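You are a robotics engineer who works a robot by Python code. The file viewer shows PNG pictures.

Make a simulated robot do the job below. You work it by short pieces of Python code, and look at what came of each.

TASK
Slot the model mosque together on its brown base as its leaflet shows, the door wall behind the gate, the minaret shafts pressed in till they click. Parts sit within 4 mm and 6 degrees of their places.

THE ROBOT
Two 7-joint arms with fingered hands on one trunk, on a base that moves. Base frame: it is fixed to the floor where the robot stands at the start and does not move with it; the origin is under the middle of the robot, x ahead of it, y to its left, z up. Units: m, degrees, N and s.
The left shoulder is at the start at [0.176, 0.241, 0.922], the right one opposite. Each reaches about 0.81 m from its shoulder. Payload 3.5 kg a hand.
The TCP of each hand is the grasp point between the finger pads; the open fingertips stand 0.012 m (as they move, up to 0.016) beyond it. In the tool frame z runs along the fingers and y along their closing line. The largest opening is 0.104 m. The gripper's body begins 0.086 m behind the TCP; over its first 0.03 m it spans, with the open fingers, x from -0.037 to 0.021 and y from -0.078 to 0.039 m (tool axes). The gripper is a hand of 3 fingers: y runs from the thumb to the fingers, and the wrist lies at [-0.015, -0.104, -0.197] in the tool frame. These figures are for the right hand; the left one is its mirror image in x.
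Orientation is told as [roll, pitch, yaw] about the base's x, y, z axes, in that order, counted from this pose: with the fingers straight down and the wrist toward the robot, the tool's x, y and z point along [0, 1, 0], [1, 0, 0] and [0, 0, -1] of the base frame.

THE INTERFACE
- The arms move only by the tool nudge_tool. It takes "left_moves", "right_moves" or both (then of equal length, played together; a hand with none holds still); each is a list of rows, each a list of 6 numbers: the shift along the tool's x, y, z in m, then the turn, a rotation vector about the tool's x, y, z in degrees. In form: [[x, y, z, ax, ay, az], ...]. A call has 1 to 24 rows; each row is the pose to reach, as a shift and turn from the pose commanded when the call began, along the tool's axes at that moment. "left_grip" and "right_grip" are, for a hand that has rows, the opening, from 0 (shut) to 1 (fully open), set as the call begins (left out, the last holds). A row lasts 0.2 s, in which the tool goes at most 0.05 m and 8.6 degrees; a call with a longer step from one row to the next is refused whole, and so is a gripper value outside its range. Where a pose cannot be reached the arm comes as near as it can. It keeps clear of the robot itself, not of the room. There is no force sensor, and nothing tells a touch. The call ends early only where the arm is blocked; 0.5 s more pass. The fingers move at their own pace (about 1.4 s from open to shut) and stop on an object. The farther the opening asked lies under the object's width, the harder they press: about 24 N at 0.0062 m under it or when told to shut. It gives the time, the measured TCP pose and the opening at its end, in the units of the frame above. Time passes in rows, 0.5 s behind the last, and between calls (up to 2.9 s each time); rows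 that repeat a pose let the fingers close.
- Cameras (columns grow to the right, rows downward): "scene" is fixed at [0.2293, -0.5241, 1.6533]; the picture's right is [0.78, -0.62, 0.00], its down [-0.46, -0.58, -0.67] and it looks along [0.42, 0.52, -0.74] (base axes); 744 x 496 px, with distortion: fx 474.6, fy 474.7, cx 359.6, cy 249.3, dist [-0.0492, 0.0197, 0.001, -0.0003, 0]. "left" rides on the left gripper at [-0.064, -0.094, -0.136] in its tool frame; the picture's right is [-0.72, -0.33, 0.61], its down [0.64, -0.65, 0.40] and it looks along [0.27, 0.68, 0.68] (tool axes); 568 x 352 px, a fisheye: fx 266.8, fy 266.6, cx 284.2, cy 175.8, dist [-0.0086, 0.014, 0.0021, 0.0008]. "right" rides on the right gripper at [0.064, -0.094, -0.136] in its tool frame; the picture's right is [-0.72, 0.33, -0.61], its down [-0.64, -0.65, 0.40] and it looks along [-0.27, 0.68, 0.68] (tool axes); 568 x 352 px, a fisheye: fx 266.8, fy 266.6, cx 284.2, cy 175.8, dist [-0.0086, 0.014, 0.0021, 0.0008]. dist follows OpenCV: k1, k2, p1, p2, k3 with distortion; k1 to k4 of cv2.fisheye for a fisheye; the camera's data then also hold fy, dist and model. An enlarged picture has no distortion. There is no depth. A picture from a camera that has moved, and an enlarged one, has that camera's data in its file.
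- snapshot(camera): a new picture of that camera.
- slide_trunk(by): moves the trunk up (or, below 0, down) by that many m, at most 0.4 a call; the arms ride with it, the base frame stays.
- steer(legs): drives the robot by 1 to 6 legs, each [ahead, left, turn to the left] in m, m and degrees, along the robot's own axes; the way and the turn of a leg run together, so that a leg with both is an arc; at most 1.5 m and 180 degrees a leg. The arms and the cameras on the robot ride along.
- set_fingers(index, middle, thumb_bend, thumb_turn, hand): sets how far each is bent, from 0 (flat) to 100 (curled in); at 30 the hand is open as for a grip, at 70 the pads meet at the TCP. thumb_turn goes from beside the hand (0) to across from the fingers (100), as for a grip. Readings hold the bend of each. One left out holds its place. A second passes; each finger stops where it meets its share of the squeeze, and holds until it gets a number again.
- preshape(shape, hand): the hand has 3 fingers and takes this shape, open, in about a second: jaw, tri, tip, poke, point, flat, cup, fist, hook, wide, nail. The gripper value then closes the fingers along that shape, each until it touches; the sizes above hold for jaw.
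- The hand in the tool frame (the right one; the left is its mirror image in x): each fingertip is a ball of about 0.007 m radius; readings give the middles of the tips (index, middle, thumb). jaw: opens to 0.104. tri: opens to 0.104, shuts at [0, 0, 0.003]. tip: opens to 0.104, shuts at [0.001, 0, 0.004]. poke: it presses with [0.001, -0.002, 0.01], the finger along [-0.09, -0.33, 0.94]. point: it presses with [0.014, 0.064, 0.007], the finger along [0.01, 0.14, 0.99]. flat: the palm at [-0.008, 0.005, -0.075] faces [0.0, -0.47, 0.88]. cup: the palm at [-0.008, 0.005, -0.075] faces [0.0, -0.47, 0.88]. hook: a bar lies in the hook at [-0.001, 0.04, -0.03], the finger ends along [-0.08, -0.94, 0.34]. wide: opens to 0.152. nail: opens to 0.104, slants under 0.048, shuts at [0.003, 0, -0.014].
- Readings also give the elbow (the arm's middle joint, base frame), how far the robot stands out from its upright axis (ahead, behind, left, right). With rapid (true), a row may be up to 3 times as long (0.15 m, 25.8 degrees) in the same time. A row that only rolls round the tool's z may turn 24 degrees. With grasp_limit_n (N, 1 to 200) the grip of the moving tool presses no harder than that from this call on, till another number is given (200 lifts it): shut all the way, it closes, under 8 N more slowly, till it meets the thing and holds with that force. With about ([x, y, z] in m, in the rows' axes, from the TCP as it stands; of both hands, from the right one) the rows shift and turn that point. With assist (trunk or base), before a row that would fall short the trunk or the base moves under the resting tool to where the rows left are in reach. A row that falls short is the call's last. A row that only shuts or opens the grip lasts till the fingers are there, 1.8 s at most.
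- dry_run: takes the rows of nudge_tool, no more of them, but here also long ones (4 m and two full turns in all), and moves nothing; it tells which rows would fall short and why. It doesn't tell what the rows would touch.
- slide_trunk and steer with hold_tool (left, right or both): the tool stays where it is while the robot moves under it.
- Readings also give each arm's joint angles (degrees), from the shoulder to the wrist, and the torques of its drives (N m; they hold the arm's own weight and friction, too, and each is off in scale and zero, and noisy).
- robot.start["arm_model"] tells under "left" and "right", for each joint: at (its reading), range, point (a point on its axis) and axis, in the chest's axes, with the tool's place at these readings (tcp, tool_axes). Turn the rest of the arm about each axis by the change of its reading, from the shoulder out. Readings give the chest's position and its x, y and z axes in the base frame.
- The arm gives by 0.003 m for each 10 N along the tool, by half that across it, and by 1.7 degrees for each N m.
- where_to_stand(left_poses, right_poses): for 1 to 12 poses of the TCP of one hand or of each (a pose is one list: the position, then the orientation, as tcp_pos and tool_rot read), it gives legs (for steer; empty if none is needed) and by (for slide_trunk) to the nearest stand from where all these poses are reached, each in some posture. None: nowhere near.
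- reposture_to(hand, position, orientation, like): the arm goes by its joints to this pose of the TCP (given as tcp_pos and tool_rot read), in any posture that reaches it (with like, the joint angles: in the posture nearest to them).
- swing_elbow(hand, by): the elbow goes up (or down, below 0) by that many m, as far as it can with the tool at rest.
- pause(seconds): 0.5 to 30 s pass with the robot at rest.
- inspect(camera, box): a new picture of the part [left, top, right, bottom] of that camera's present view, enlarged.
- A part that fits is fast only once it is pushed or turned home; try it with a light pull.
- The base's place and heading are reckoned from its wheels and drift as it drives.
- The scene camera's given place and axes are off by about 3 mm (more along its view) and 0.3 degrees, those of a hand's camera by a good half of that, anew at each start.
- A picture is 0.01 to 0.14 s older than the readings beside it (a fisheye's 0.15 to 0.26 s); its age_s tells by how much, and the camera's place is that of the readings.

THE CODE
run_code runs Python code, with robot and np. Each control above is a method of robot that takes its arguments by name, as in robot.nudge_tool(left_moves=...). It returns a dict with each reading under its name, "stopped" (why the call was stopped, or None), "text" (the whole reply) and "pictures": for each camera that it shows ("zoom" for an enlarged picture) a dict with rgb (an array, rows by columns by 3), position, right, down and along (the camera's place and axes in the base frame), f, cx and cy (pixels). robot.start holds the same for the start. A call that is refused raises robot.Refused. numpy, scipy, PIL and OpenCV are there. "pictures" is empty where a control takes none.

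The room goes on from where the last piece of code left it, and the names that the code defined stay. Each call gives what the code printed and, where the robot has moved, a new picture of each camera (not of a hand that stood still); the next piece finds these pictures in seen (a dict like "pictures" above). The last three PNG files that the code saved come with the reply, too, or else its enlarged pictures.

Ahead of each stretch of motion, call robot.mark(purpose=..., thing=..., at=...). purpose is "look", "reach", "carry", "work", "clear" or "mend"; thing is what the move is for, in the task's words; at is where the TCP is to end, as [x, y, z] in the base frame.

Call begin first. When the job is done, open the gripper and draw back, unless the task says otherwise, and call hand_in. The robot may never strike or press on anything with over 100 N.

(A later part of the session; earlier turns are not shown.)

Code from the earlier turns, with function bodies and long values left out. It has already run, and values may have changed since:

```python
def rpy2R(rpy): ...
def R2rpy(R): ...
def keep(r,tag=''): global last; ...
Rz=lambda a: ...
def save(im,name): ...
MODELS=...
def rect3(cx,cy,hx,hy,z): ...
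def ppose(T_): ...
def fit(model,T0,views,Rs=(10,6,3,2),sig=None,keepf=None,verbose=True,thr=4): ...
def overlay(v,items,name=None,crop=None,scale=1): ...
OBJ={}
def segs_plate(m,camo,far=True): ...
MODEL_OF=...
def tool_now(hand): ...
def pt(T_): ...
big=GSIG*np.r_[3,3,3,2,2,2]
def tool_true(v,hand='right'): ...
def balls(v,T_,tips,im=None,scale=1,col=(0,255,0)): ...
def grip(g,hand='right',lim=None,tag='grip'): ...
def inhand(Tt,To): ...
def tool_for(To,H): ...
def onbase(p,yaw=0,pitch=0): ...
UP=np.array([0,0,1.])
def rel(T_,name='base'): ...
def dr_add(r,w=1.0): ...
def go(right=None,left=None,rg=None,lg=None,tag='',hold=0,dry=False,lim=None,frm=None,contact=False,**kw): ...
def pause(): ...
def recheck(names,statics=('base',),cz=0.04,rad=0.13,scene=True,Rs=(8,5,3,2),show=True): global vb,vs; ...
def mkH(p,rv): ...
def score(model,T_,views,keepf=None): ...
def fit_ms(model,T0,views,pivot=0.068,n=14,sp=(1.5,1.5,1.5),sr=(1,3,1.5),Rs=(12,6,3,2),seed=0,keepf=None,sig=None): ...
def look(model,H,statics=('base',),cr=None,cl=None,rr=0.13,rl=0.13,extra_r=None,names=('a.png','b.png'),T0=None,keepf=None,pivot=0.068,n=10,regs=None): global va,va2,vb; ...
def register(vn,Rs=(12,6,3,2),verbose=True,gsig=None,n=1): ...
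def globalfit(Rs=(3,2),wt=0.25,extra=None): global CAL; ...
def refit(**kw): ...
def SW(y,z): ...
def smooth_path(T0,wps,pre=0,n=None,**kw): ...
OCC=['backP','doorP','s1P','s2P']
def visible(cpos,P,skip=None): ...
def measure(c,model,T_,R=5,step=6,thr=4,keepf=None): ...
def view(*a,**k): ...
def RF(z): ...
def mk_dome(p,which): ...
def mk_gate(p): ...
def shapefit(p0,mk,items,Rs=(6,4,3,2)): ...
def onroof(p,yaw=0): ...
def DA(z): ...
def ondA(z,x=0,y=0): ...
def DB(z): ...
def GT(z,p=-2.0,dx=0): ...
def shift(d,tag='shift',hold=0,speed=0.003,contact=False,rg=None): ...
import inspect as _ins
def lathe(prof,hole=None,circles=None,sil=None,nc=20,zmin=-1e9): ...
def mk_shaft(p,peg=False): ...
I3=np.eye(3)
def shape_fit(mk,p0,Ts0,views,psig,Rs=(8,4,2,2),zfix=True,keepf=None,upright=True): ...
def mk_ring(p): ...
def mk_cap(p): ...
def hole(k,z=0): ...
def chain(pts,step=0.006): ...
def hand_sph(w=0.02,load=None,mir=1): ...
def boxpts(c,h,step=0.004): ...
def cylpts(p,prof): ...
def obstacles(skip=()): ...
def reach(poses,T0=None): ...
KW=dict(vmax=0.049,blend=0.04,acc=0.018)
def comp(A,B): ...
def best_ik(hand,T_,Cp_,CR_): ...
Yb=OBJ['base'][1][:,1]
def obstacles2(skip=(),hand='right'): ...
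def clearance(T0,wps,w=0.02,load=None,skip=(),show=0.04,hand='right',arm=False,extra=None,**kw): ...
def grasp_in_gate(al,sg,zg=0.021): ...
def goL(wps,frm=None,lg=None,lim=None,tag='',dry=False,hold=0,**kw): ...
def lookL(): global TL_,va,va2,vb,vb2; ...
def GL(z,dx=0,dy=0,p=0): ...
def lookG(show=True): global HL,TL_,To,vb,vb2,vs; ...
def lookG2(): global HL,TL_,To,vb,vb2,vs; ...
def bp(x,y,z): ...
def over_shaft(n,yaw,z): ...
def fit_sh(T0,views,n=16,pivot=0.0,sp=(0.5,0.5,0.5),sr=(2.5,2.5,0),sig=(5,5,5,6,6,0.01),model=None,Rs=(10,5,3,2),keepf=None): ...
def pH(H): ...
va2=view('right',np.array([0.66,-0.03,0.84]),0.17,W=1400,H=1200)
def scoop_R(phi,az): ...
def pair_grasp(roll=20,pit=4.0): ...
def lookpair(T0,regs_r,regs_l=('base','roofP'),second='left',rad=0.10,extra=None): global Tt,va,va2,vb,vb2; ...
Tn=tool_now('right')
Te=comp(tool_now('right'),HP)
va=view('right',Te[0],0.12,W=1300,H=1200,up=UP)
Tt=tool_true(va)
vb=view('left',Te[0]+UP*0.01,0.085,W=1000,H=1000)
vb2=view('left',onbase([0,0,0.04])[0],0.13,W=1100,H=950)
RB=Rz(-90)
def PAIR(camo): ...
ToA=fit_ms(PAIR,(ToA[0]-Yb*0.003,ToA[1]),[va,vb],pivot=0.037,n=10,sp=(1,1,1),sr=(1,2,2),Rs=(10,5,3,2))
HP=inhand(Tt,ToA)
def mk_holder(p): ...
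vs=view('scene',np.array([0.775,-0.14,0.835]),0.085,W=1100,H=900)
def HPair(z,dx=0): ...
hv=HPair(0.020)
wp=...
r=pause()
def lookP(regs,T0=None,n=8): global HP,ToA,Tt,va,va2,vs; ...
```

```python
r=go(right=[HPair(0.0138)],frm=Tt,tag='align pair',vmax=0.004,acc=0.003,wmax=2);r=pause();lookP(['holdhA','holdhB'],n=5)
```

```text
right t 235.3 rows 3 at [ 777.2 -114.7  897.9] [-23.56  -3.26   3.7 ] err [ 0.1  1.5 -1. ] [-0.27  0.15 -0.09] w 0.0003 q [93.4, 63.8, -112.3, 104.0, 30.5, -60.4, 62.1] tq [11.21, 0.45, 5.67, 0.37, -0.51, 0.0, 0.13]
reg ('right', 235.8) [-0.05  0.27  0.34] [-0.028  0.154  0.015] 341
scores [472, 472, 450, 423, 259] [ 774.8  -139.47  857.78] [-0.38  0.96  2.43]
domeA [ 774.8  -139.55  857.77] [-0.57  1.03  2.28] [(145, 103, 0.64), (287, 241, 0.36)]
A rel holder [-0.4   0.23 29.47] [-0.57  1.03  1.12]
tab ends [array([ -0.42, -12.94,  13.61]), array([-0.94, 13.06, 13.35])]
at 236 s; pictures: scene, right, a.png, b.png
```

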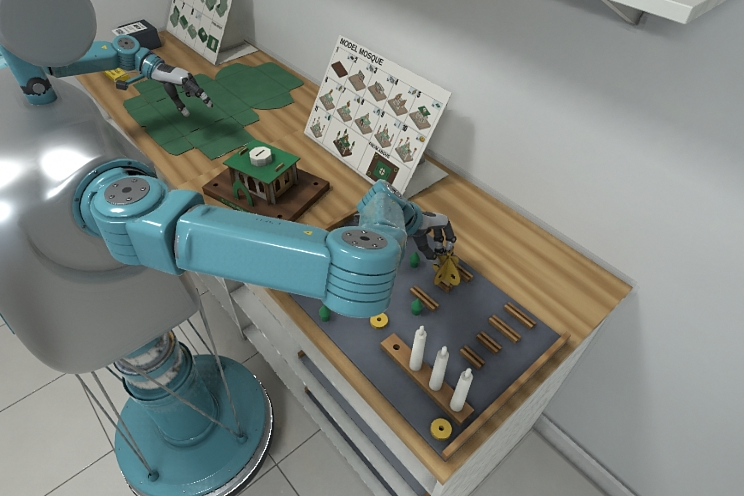

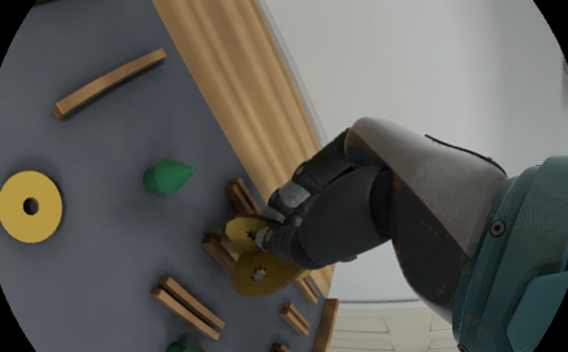

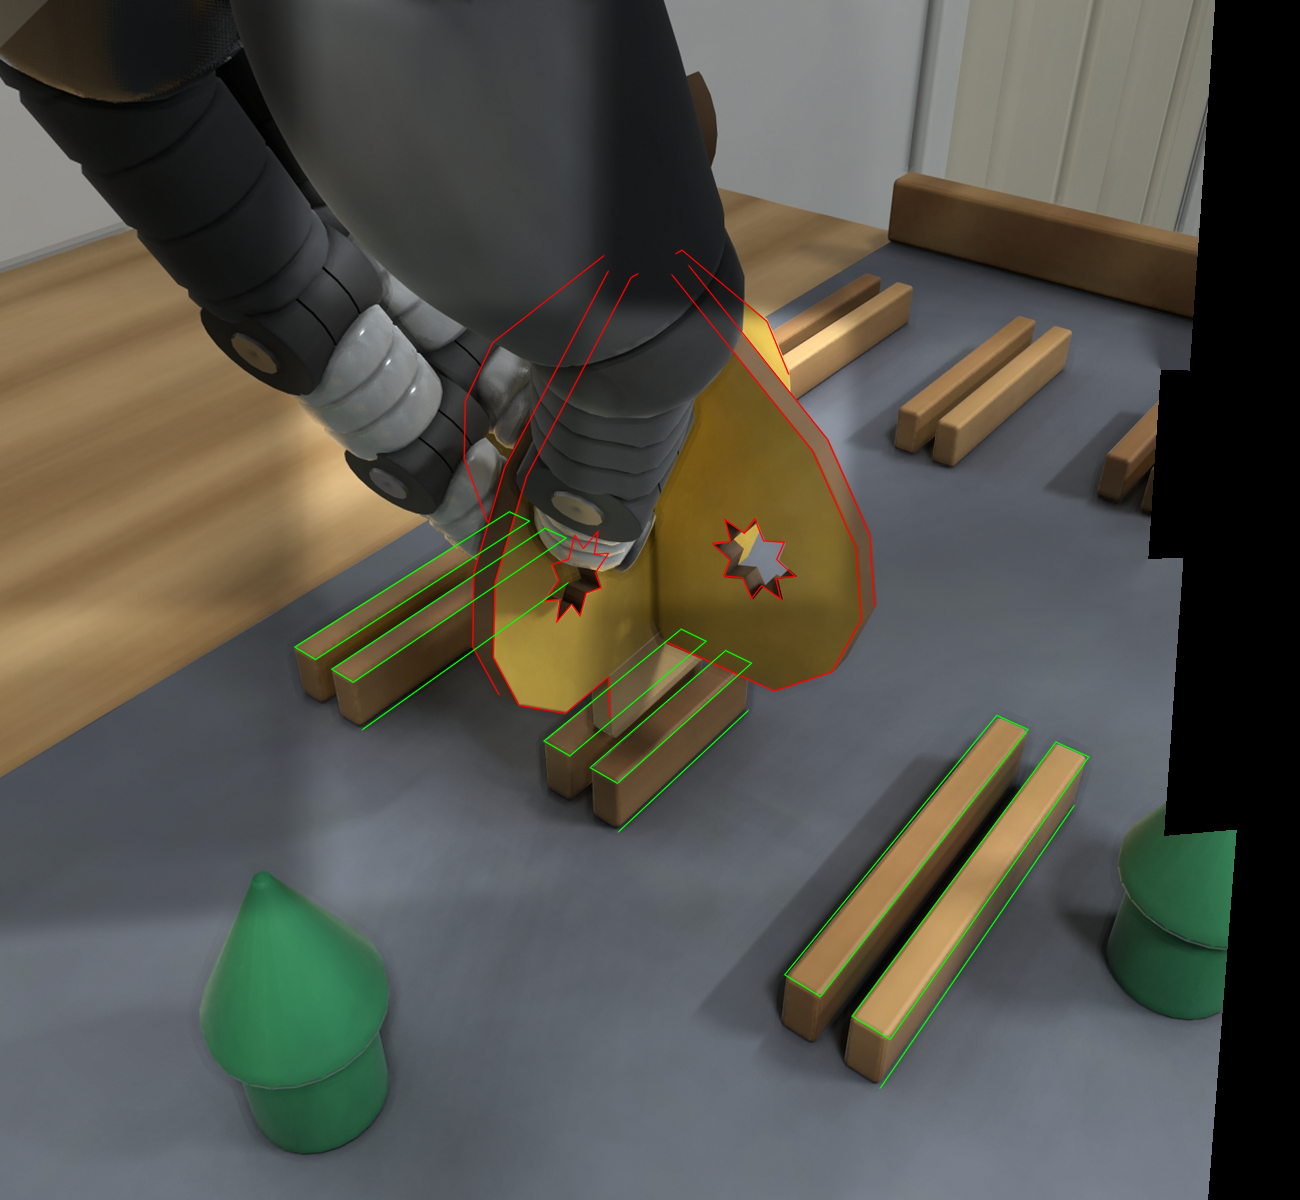

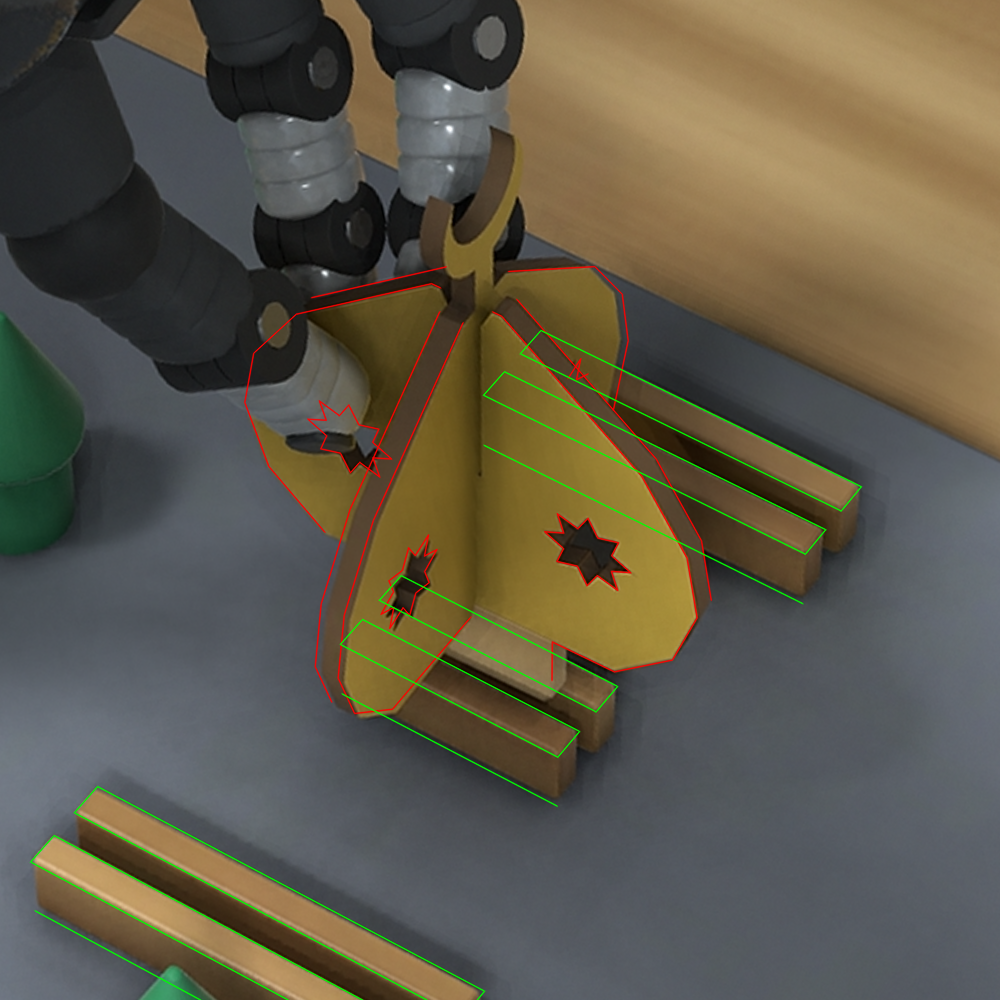

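```python
p1=Tt[0]+np.array([0.0005,0,-0.0008])
r=go(right=[(p1,Tt[1]),(p1-UP*0.0052,Tt[1])],frm=Tt,tag='enter pair',vmax=0.002,acc=0.002,blend=0.001);r=pause();lookP(['holdhB'],n=5)
```

```text
right t 237.1 rows 4 at [ 776.5 -116.   891.9] [-23.37  -3.35   3.51] err [-1.3 -1.5 -0.3] [ 0.15 -0.07 -0.17] w 0.0003 q [93.0, 63.1, -113.6, 103.0, 29.6, -59.2, 63.6] tq [11.04, 0.66, 5.28, 0.48, -0.58, -0.02, 0.15]
reg ('right', 237.6) [0.5  0.29 0.85] [-0.034  0.12   0.029] 247
scores [472, 472, 472, 472, 237] [ 775.23 -140.9   851.92] [-0.55 -0.14  2.53]
domeA [ 775.24 -140.94  851.96] [-0.64 -0.17  2.51] [(143, 131, 0.28), (284, 250, 0.29)]
A rel holder [ 0.01 -1.18 23.66] [-0.64 -0.17  1.34]
tab ends [array([  0.36, -14.35,   7.81]), array([-0.24, 11.64,  7.52])]
at 238 s; pictures: scene, right, a.png, b.png
```

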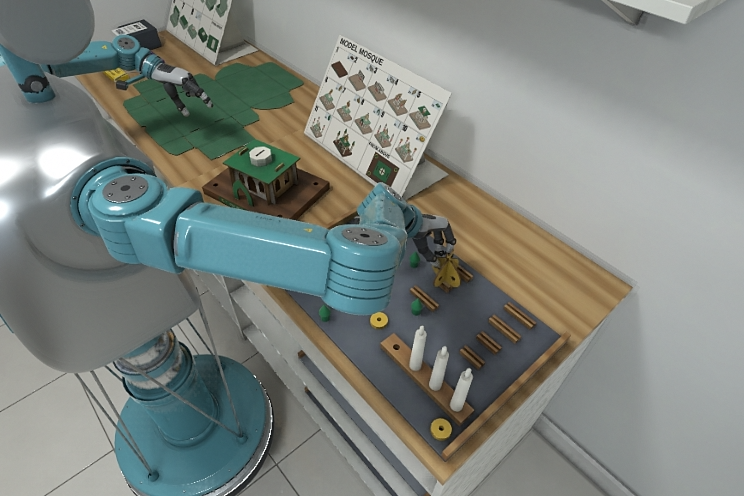

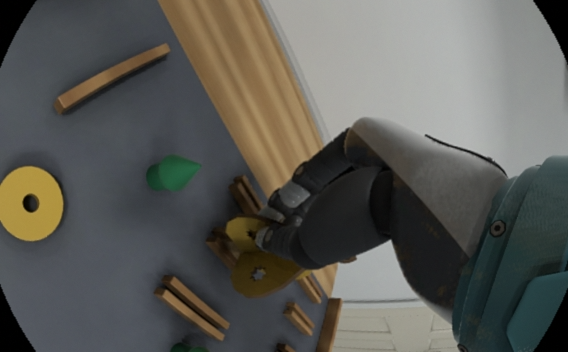

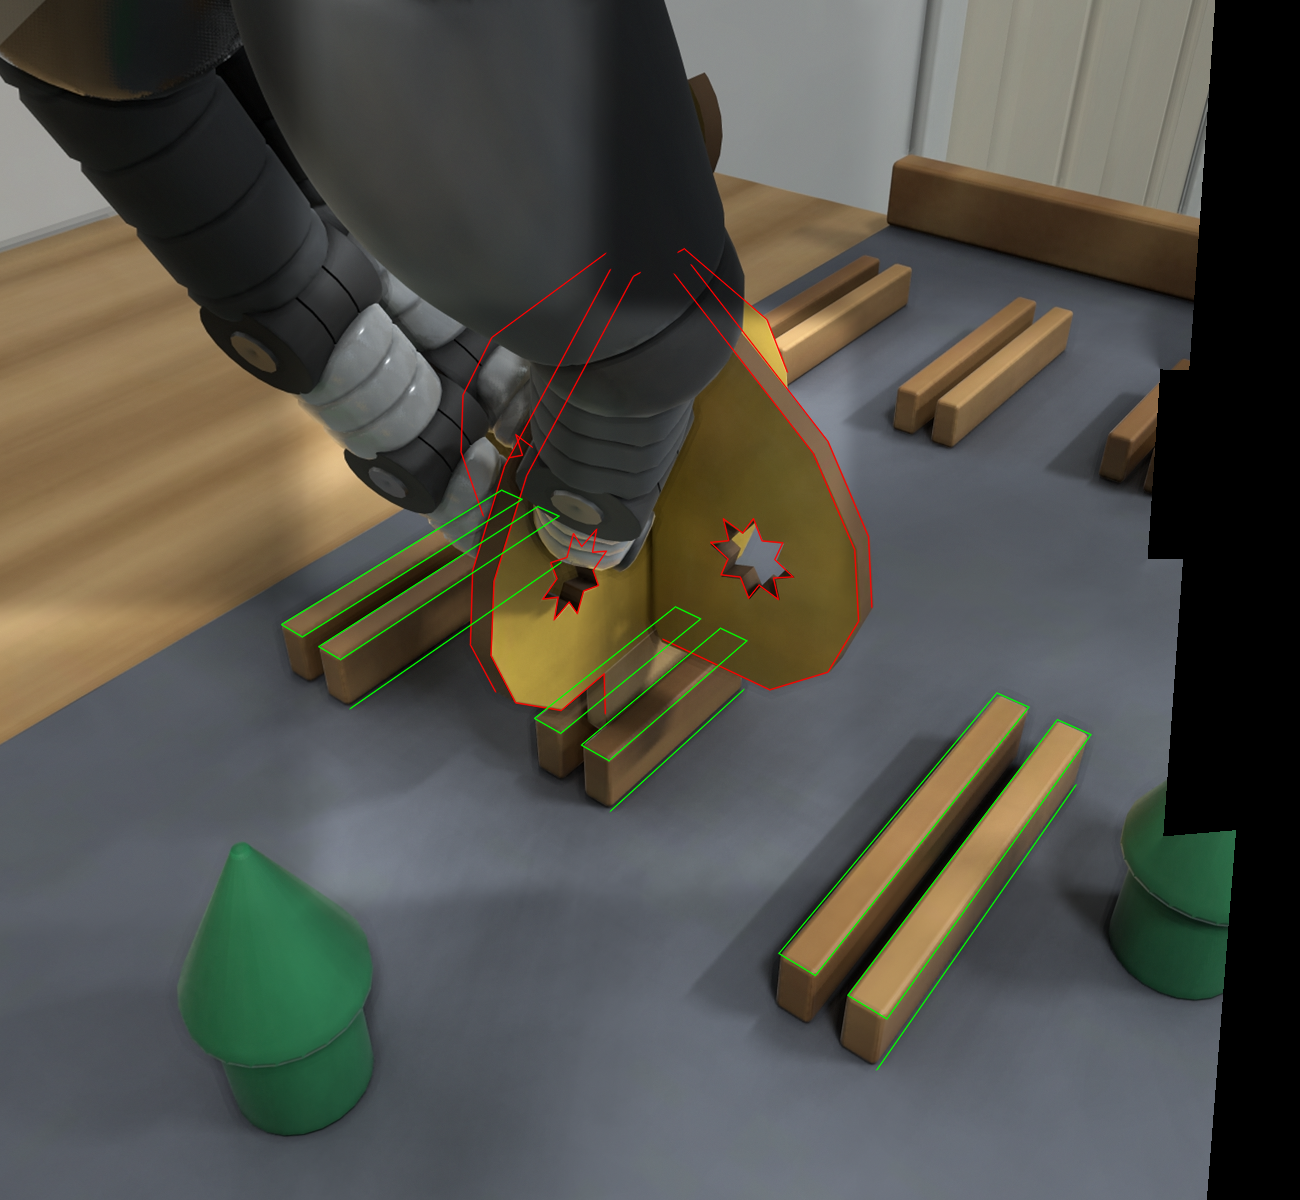

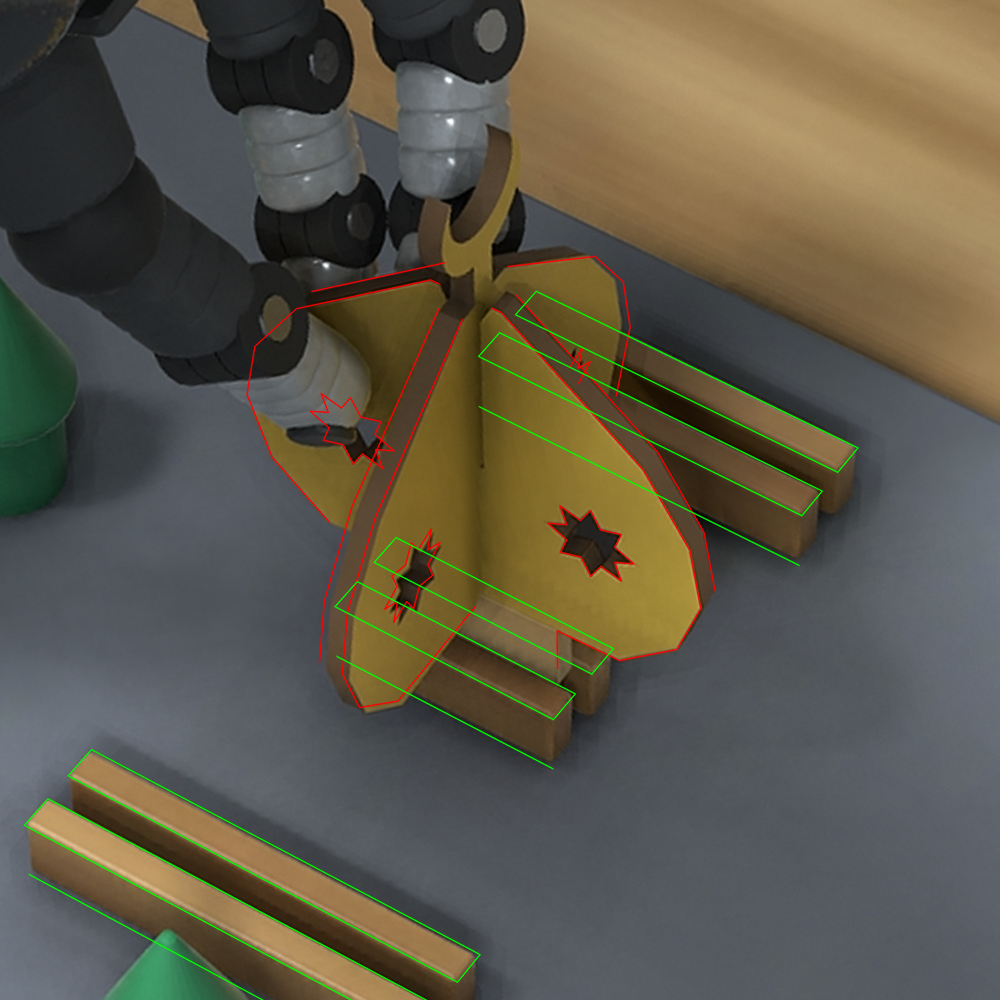

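```python
r=go(right=[(Tt[0]-UP*0.0073,Tt[1])],frm=Tt,tag='seat pair',vmax=0.003,acc=0.003)
robot.mark(purpose='clear',thing='dome plates',at=[float(x) for x in Tt[0]-Tt[1][:,2]*0.08])
r=grip(0.24,tag='release pair'); dr_add(r); r=pause(); lookP(['holdhB'],T0=(OBJ['holdhA'][0]+UP*0.016,OBJ['holdhA'][1]),n=5)
```

```text
right t 238.5 rows 3 at [ 777.  -114.2  884.8] [-23.37  -3.26   3.75] err [0.6 2.  0.6] [0.1  0.09 0.05] w 0.0003 q [91.8, 62.4, -113.7, 102.0, 28.6, -58.6, 64.5] tq [9.92, 1.4, 5.03, 0.31, -0.46, 0.07, 0.2]
t 239.9 w 0.0226 [60.0, 61.0, 62.0, 100.0] [[0.0066, 0.019, 0.0035], [-0.0115, 0.0196, 0.004], [-0.0002, -0.0197, 0.0038]] [0.7748, -0.1148, 0.8851] [-23.4, -3.4, 3.6]
reg ('right', 240.4) [ 0.12 -0.84  0.38] [-0.037  0.091  0.014] 231
scores [320, 306, 303, 299, 222] [ 776.45 -140.22  842.98] [0.04 0.22 2.79]
domeA [ 776.08 -140.43  843.57] [0.2  0.11 2.84] [(83, 56, 0.63), (299, 269, 0.3)]
A rel holder [ 0.86 -0.69 15.27] [0.2  0.11 1.68]
tab ends [array([  1.21, -13.63,  -0.77]), array([ 0.45, 12.36, -0.68])]
at 240 s; pictures: scene, right, a.png, b.png
```

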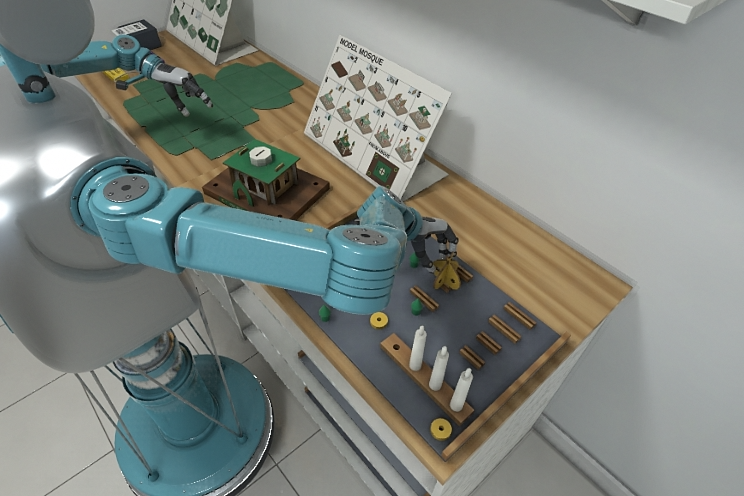

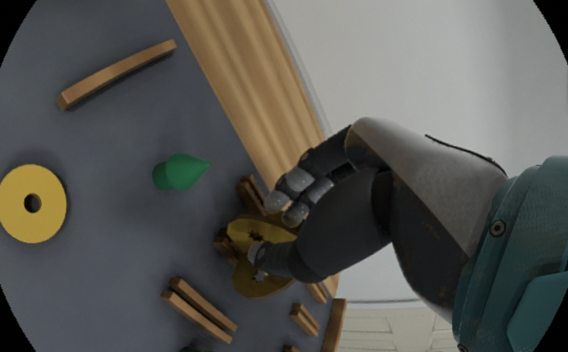

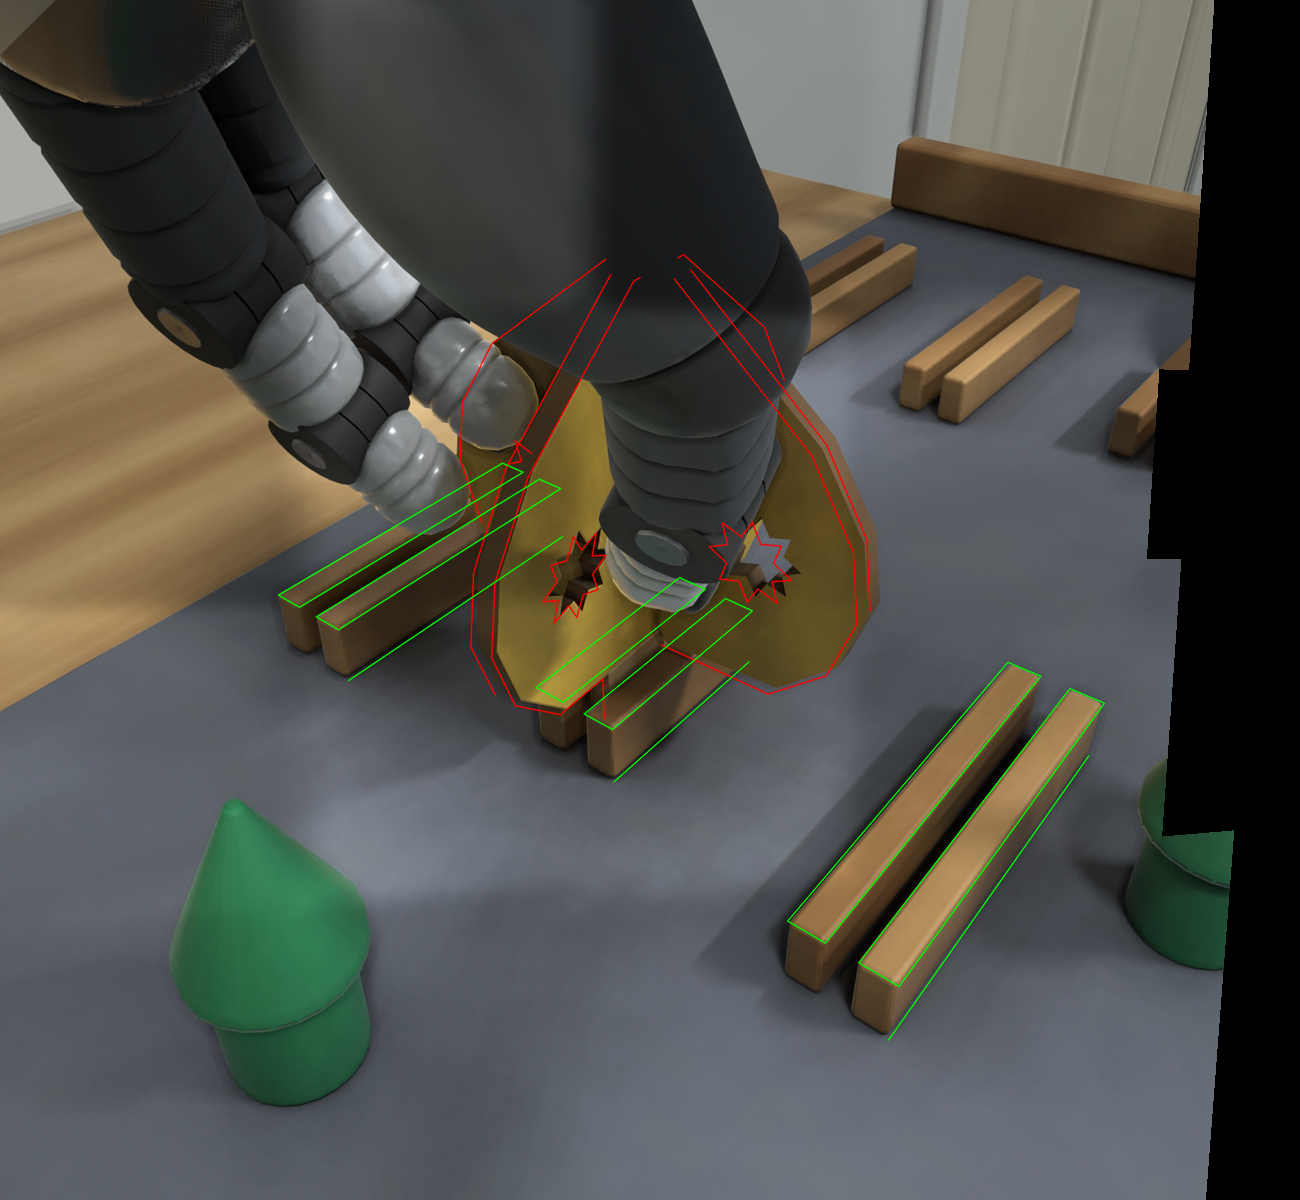

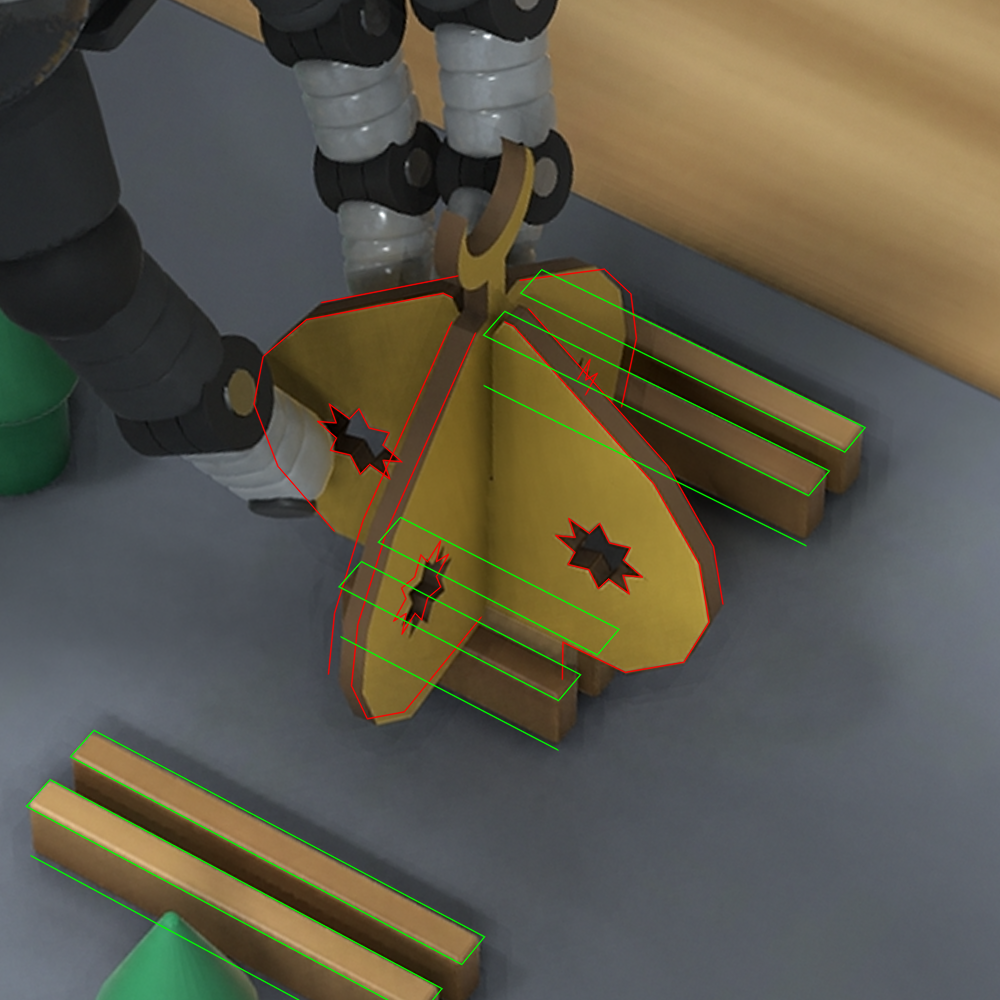

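```python
OBJ['pairT']=(OBJ['holdhA'][0]+UP*0.016+[0,-0.0005,0],OBJ['holdhA'][1]);MODEL_OF['pairT']=PAIR
def drum_grasp(Tr):
    R_=Tr[1]@rpy2R([0,0,0]);return Tr[0]+Tr[1]@np.array([0,0,0.012])-R_@np.array([-0.0027,-0.001,0.0035]),R_
Trf=(OBJ['roofP'][0],Rz(R2rpy(rpy2R([0,0,0]))[2]+17.93));Pg=drum_grasp(Trf);print(pt(Pg))
Tn=tool_now('right')
wp=[(Tn[0]-Tn[1][:,2]*0.035,Tn[1],0.012),(Tn[0]-Tn[1][:,2]*0.09,Tn[1],0.03),(np.array([0.72,0.16,1.01]),rpy2R([-8,0,20])),(Pg[0]+UP*0.07-Yb*0.02,Pg[1]),(Pg[0]+UP*0.03,Pg[1],0.02)]
robot.mark(purpose='mend',thing='roof (off, as a scoop for the fallen shaft)',at=[float(x) for x in Pg[0]])
r=go(right=wp,frm=Tn,rg=0.66,tag='to drum',**KW);r=pause()
va=view('right',Trf[0],0.13,W=1300,H=1200,up=UP);register([(va,['roofP','base'])],gsig=big);Tt=tool_true(va)
save(balls(va,Tt,last['right_fingertips'],overlay(va,[('roof',OBJ['roofP'])])),'a.png')
vs=view('scene',OBJ['pairT'][0]+UP*0.015,0.075,W=800,H=800);OBJ['pairT']=fit('domeA',OBJ['pairT'],[vs],sig=(1,1,.2,1,3,2));overlay(vs,[(PAIR,OBJ['pairT'])],'b.png');
```

```text
(array([644.4, 385.4, 939.7]), array([ 0.  ,  0.  , 17.93]))
right t 244.7 rows 19 at [645.2 385.7 972.1] [-0.16  0.   17.83] err [0.7 0.3 2.4] [-0.15 -0.05 -0.1 ] w 0.0714 q [95.7, 1.9, -98.3, 98.2, 50.4, -80.7, 90.9] tq [13.17, 0.3, 5.58, 0.41, -0.67, 0.12, 0.17]
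reg ('right', 245.2) [-1.03 -0.59 -1.63] [0.061 0.006 0.023] 721
domeA [ 775.61 -140.89  844.29] [0.16 0.06 2.8 ] [(240, 218, 0.3)]
at 245 s; pictures: scene, right, a.png, b.png
```

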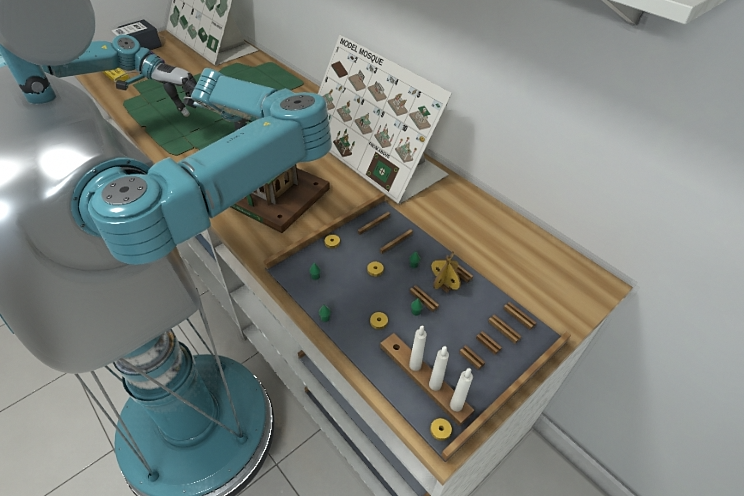

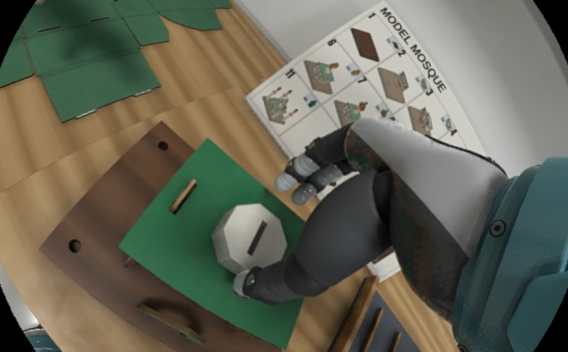

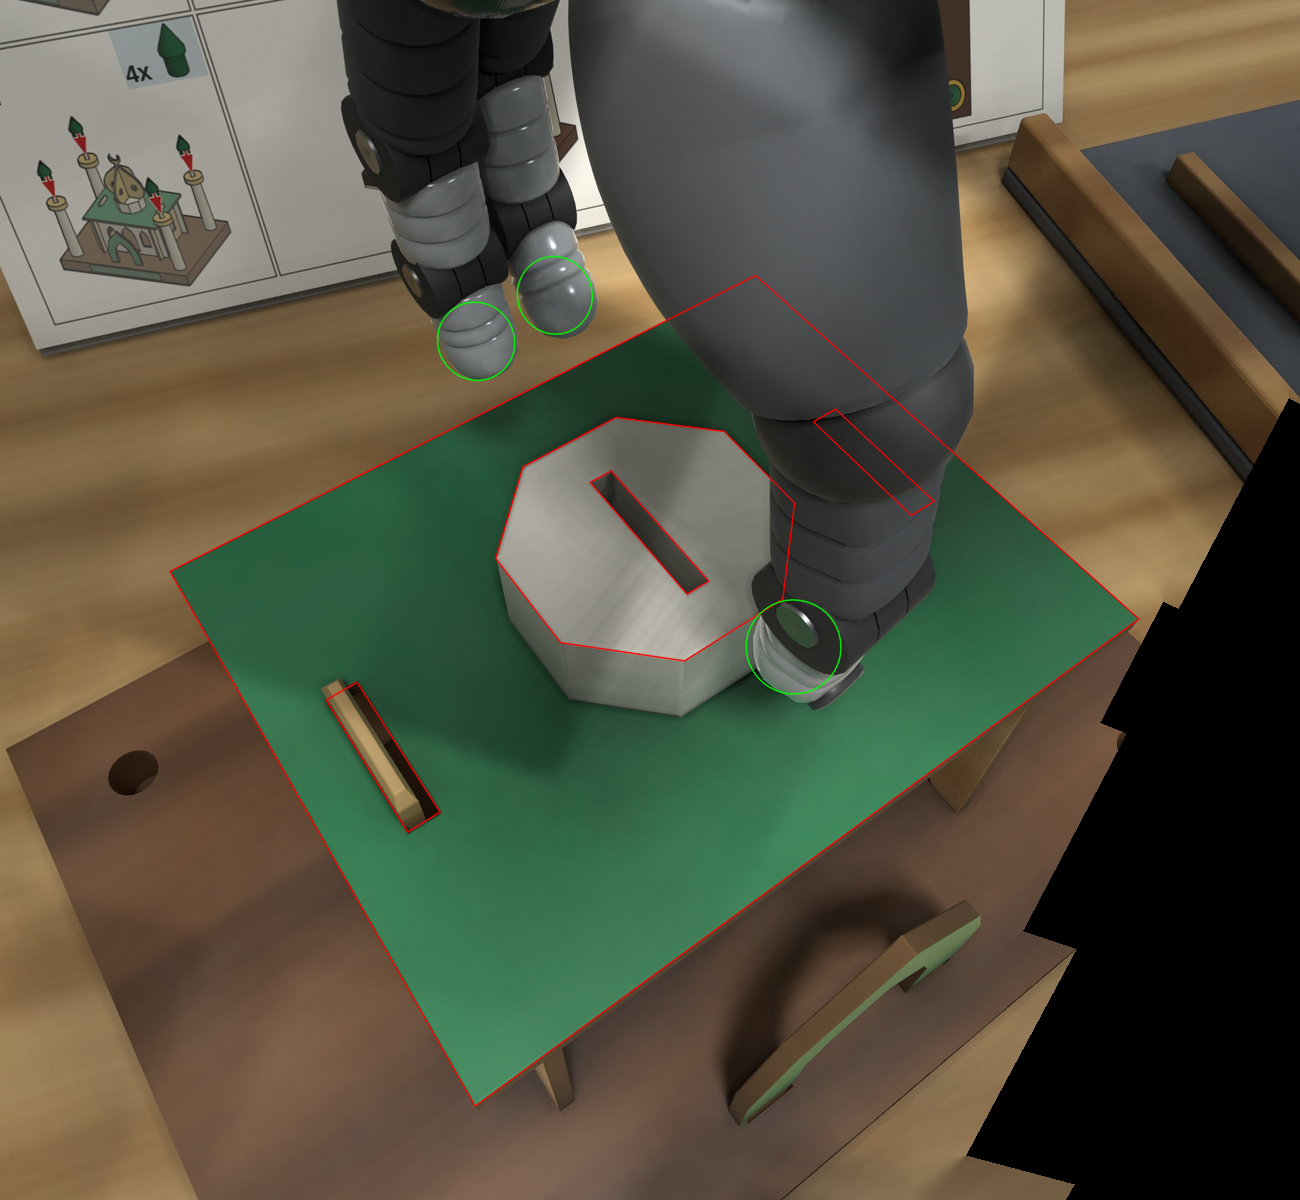

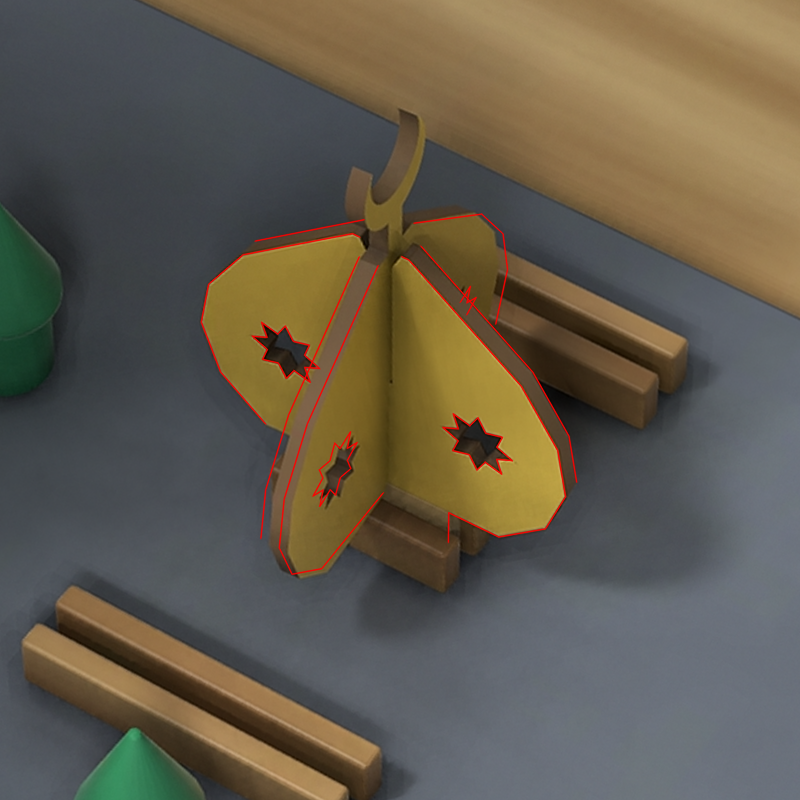

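```python
r=go(right=[Pg],frm=Tt,tag='down drum',vmax=0.012,acc=0.005)
r=grip(0.44,lim=200,tag='grip drum');dr_add(r,0.3)
Tn=tool_now('right');HR=inhand(Tn,OBJ['roofP'])
r=go(right=[(Tn[0]+UP*0.014+Yb*0.0005,Tn[1],0.004),(Tn[0]+UP*0.062,Tn[1],0.018)],frm=Tn,tag='lift roof',acc=0.004,blend=0.004);r=pause();print(r['right_fingertips'],r['right_bend'])
OCC.remove('roofP');ROOF_SEAT=OBJ.pop('roofP')
Te=comp(tool_now('right'),HR)
va=view('right',Te[0],0.14,W=1300,H=1200,up=UP);vb=view('left',onbase([0,0,0.08])[0],0.14,W=1200,H=1100)
register([(vb,['base','gateP'])],gsig=big,Rs=(8,4,2));register([(va,['base','gateP'])],gsig=big);Tt=tool_true(va)
Tro=fit_ms('roof',comp(Tt,HR),[va,vb],pivot=0.012,n=6,sp=(1,1,1),sr=(2,2,2));HR=inhand(Tt,Tro);print('roof rel',*ppose(rel(Tro)))
for n in('s1P','s2P','doorP','backP'): Tq=fit(MODEL_OF[n],OBJ[n],[vb],Rs=(6,3,2),sig=(2,2,2,1,2,1),verbose=False);print(n,*ppose(rel(Tq)))
overlay(va,[('roof',Tro)],'a.png');overlay(vb,[('roof',Tro),(MODEL_OF['s2P'],OBJ['s2P'],(0,255,0))],'b.png');
```

```text
right t 246.2 rows 4 at [643.7 385.4 941.2] [-0.05  0.06 17.75] err [-1.8 -0.4 -0.1] [-0.01  0.05 -0.16] w 0.0714 q [92.4, 1.5, -100.6, 96.9, 46.7, -78.9, 92.0] tq [13.08, 0.25, 5.62, 0.58, -0.67, 0.06, 0.18]
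t 247.5 w 0.0456 [53.0, 53.0, 53.0, 100.0] [[0.0056, 0.0288, 0.0039], [-0.0109, 0.0291, 0.0041], [0.0004, -0.032, 0.003]] [0.6444, 0.3847, 0.9411] [0.0, 0.0, 17.8]
right t 250.0 rows 10 at [ 645.7  384.2 1003.5] [-0.14  0.03 17.76] err [ 1.6 -1.1  0.6] [-0.06 -0.05 -0.01] w 0.047 q [98.0, 2.4, -95.0, 98.8, 53.5, -82.9, 88.9] tq [13.33, -0.22, 6.04, 0.1, -0.7, 0.04, 0.16]
[[0.0056, 0.0288, 0.0039], [-0.011, 0.0288, 0.0042], [-0.0001, -0.0344, 0.003]] [53.0, 53.0, 51.0, 100.0]
reg ('left', 250.5) [-0.58 -1.85 -0.06] [-0.043 -0.051  0.096] 330
reg ('right', 250.5) [-0.99  0.3  -1.64] [ 0.036 -0.082  0.106] 276
scores [736, 736, 736, 673, 366, 211] [642.15 381.78 985.54] [ 1.14 -1.21 17.97]
roof rel [ -3.1   -2.06 141.42] [ 1.15 -1.21  0.04]
s1P [  0.24 -56.5    1.13] [-2.43 -5.92 98.66]
s2P [-0.91 61.47  1.03] [ 0.13 -1.4  89.64]
doorP [-45.83   0.35  -2.27] [ 3.    0.85 -0.2 ]
backP [44.15  0.92  1.3 ] [-0.02 -0.64 -0.17]
at 251 s; pictures: scene, right, a.png, b.png
```

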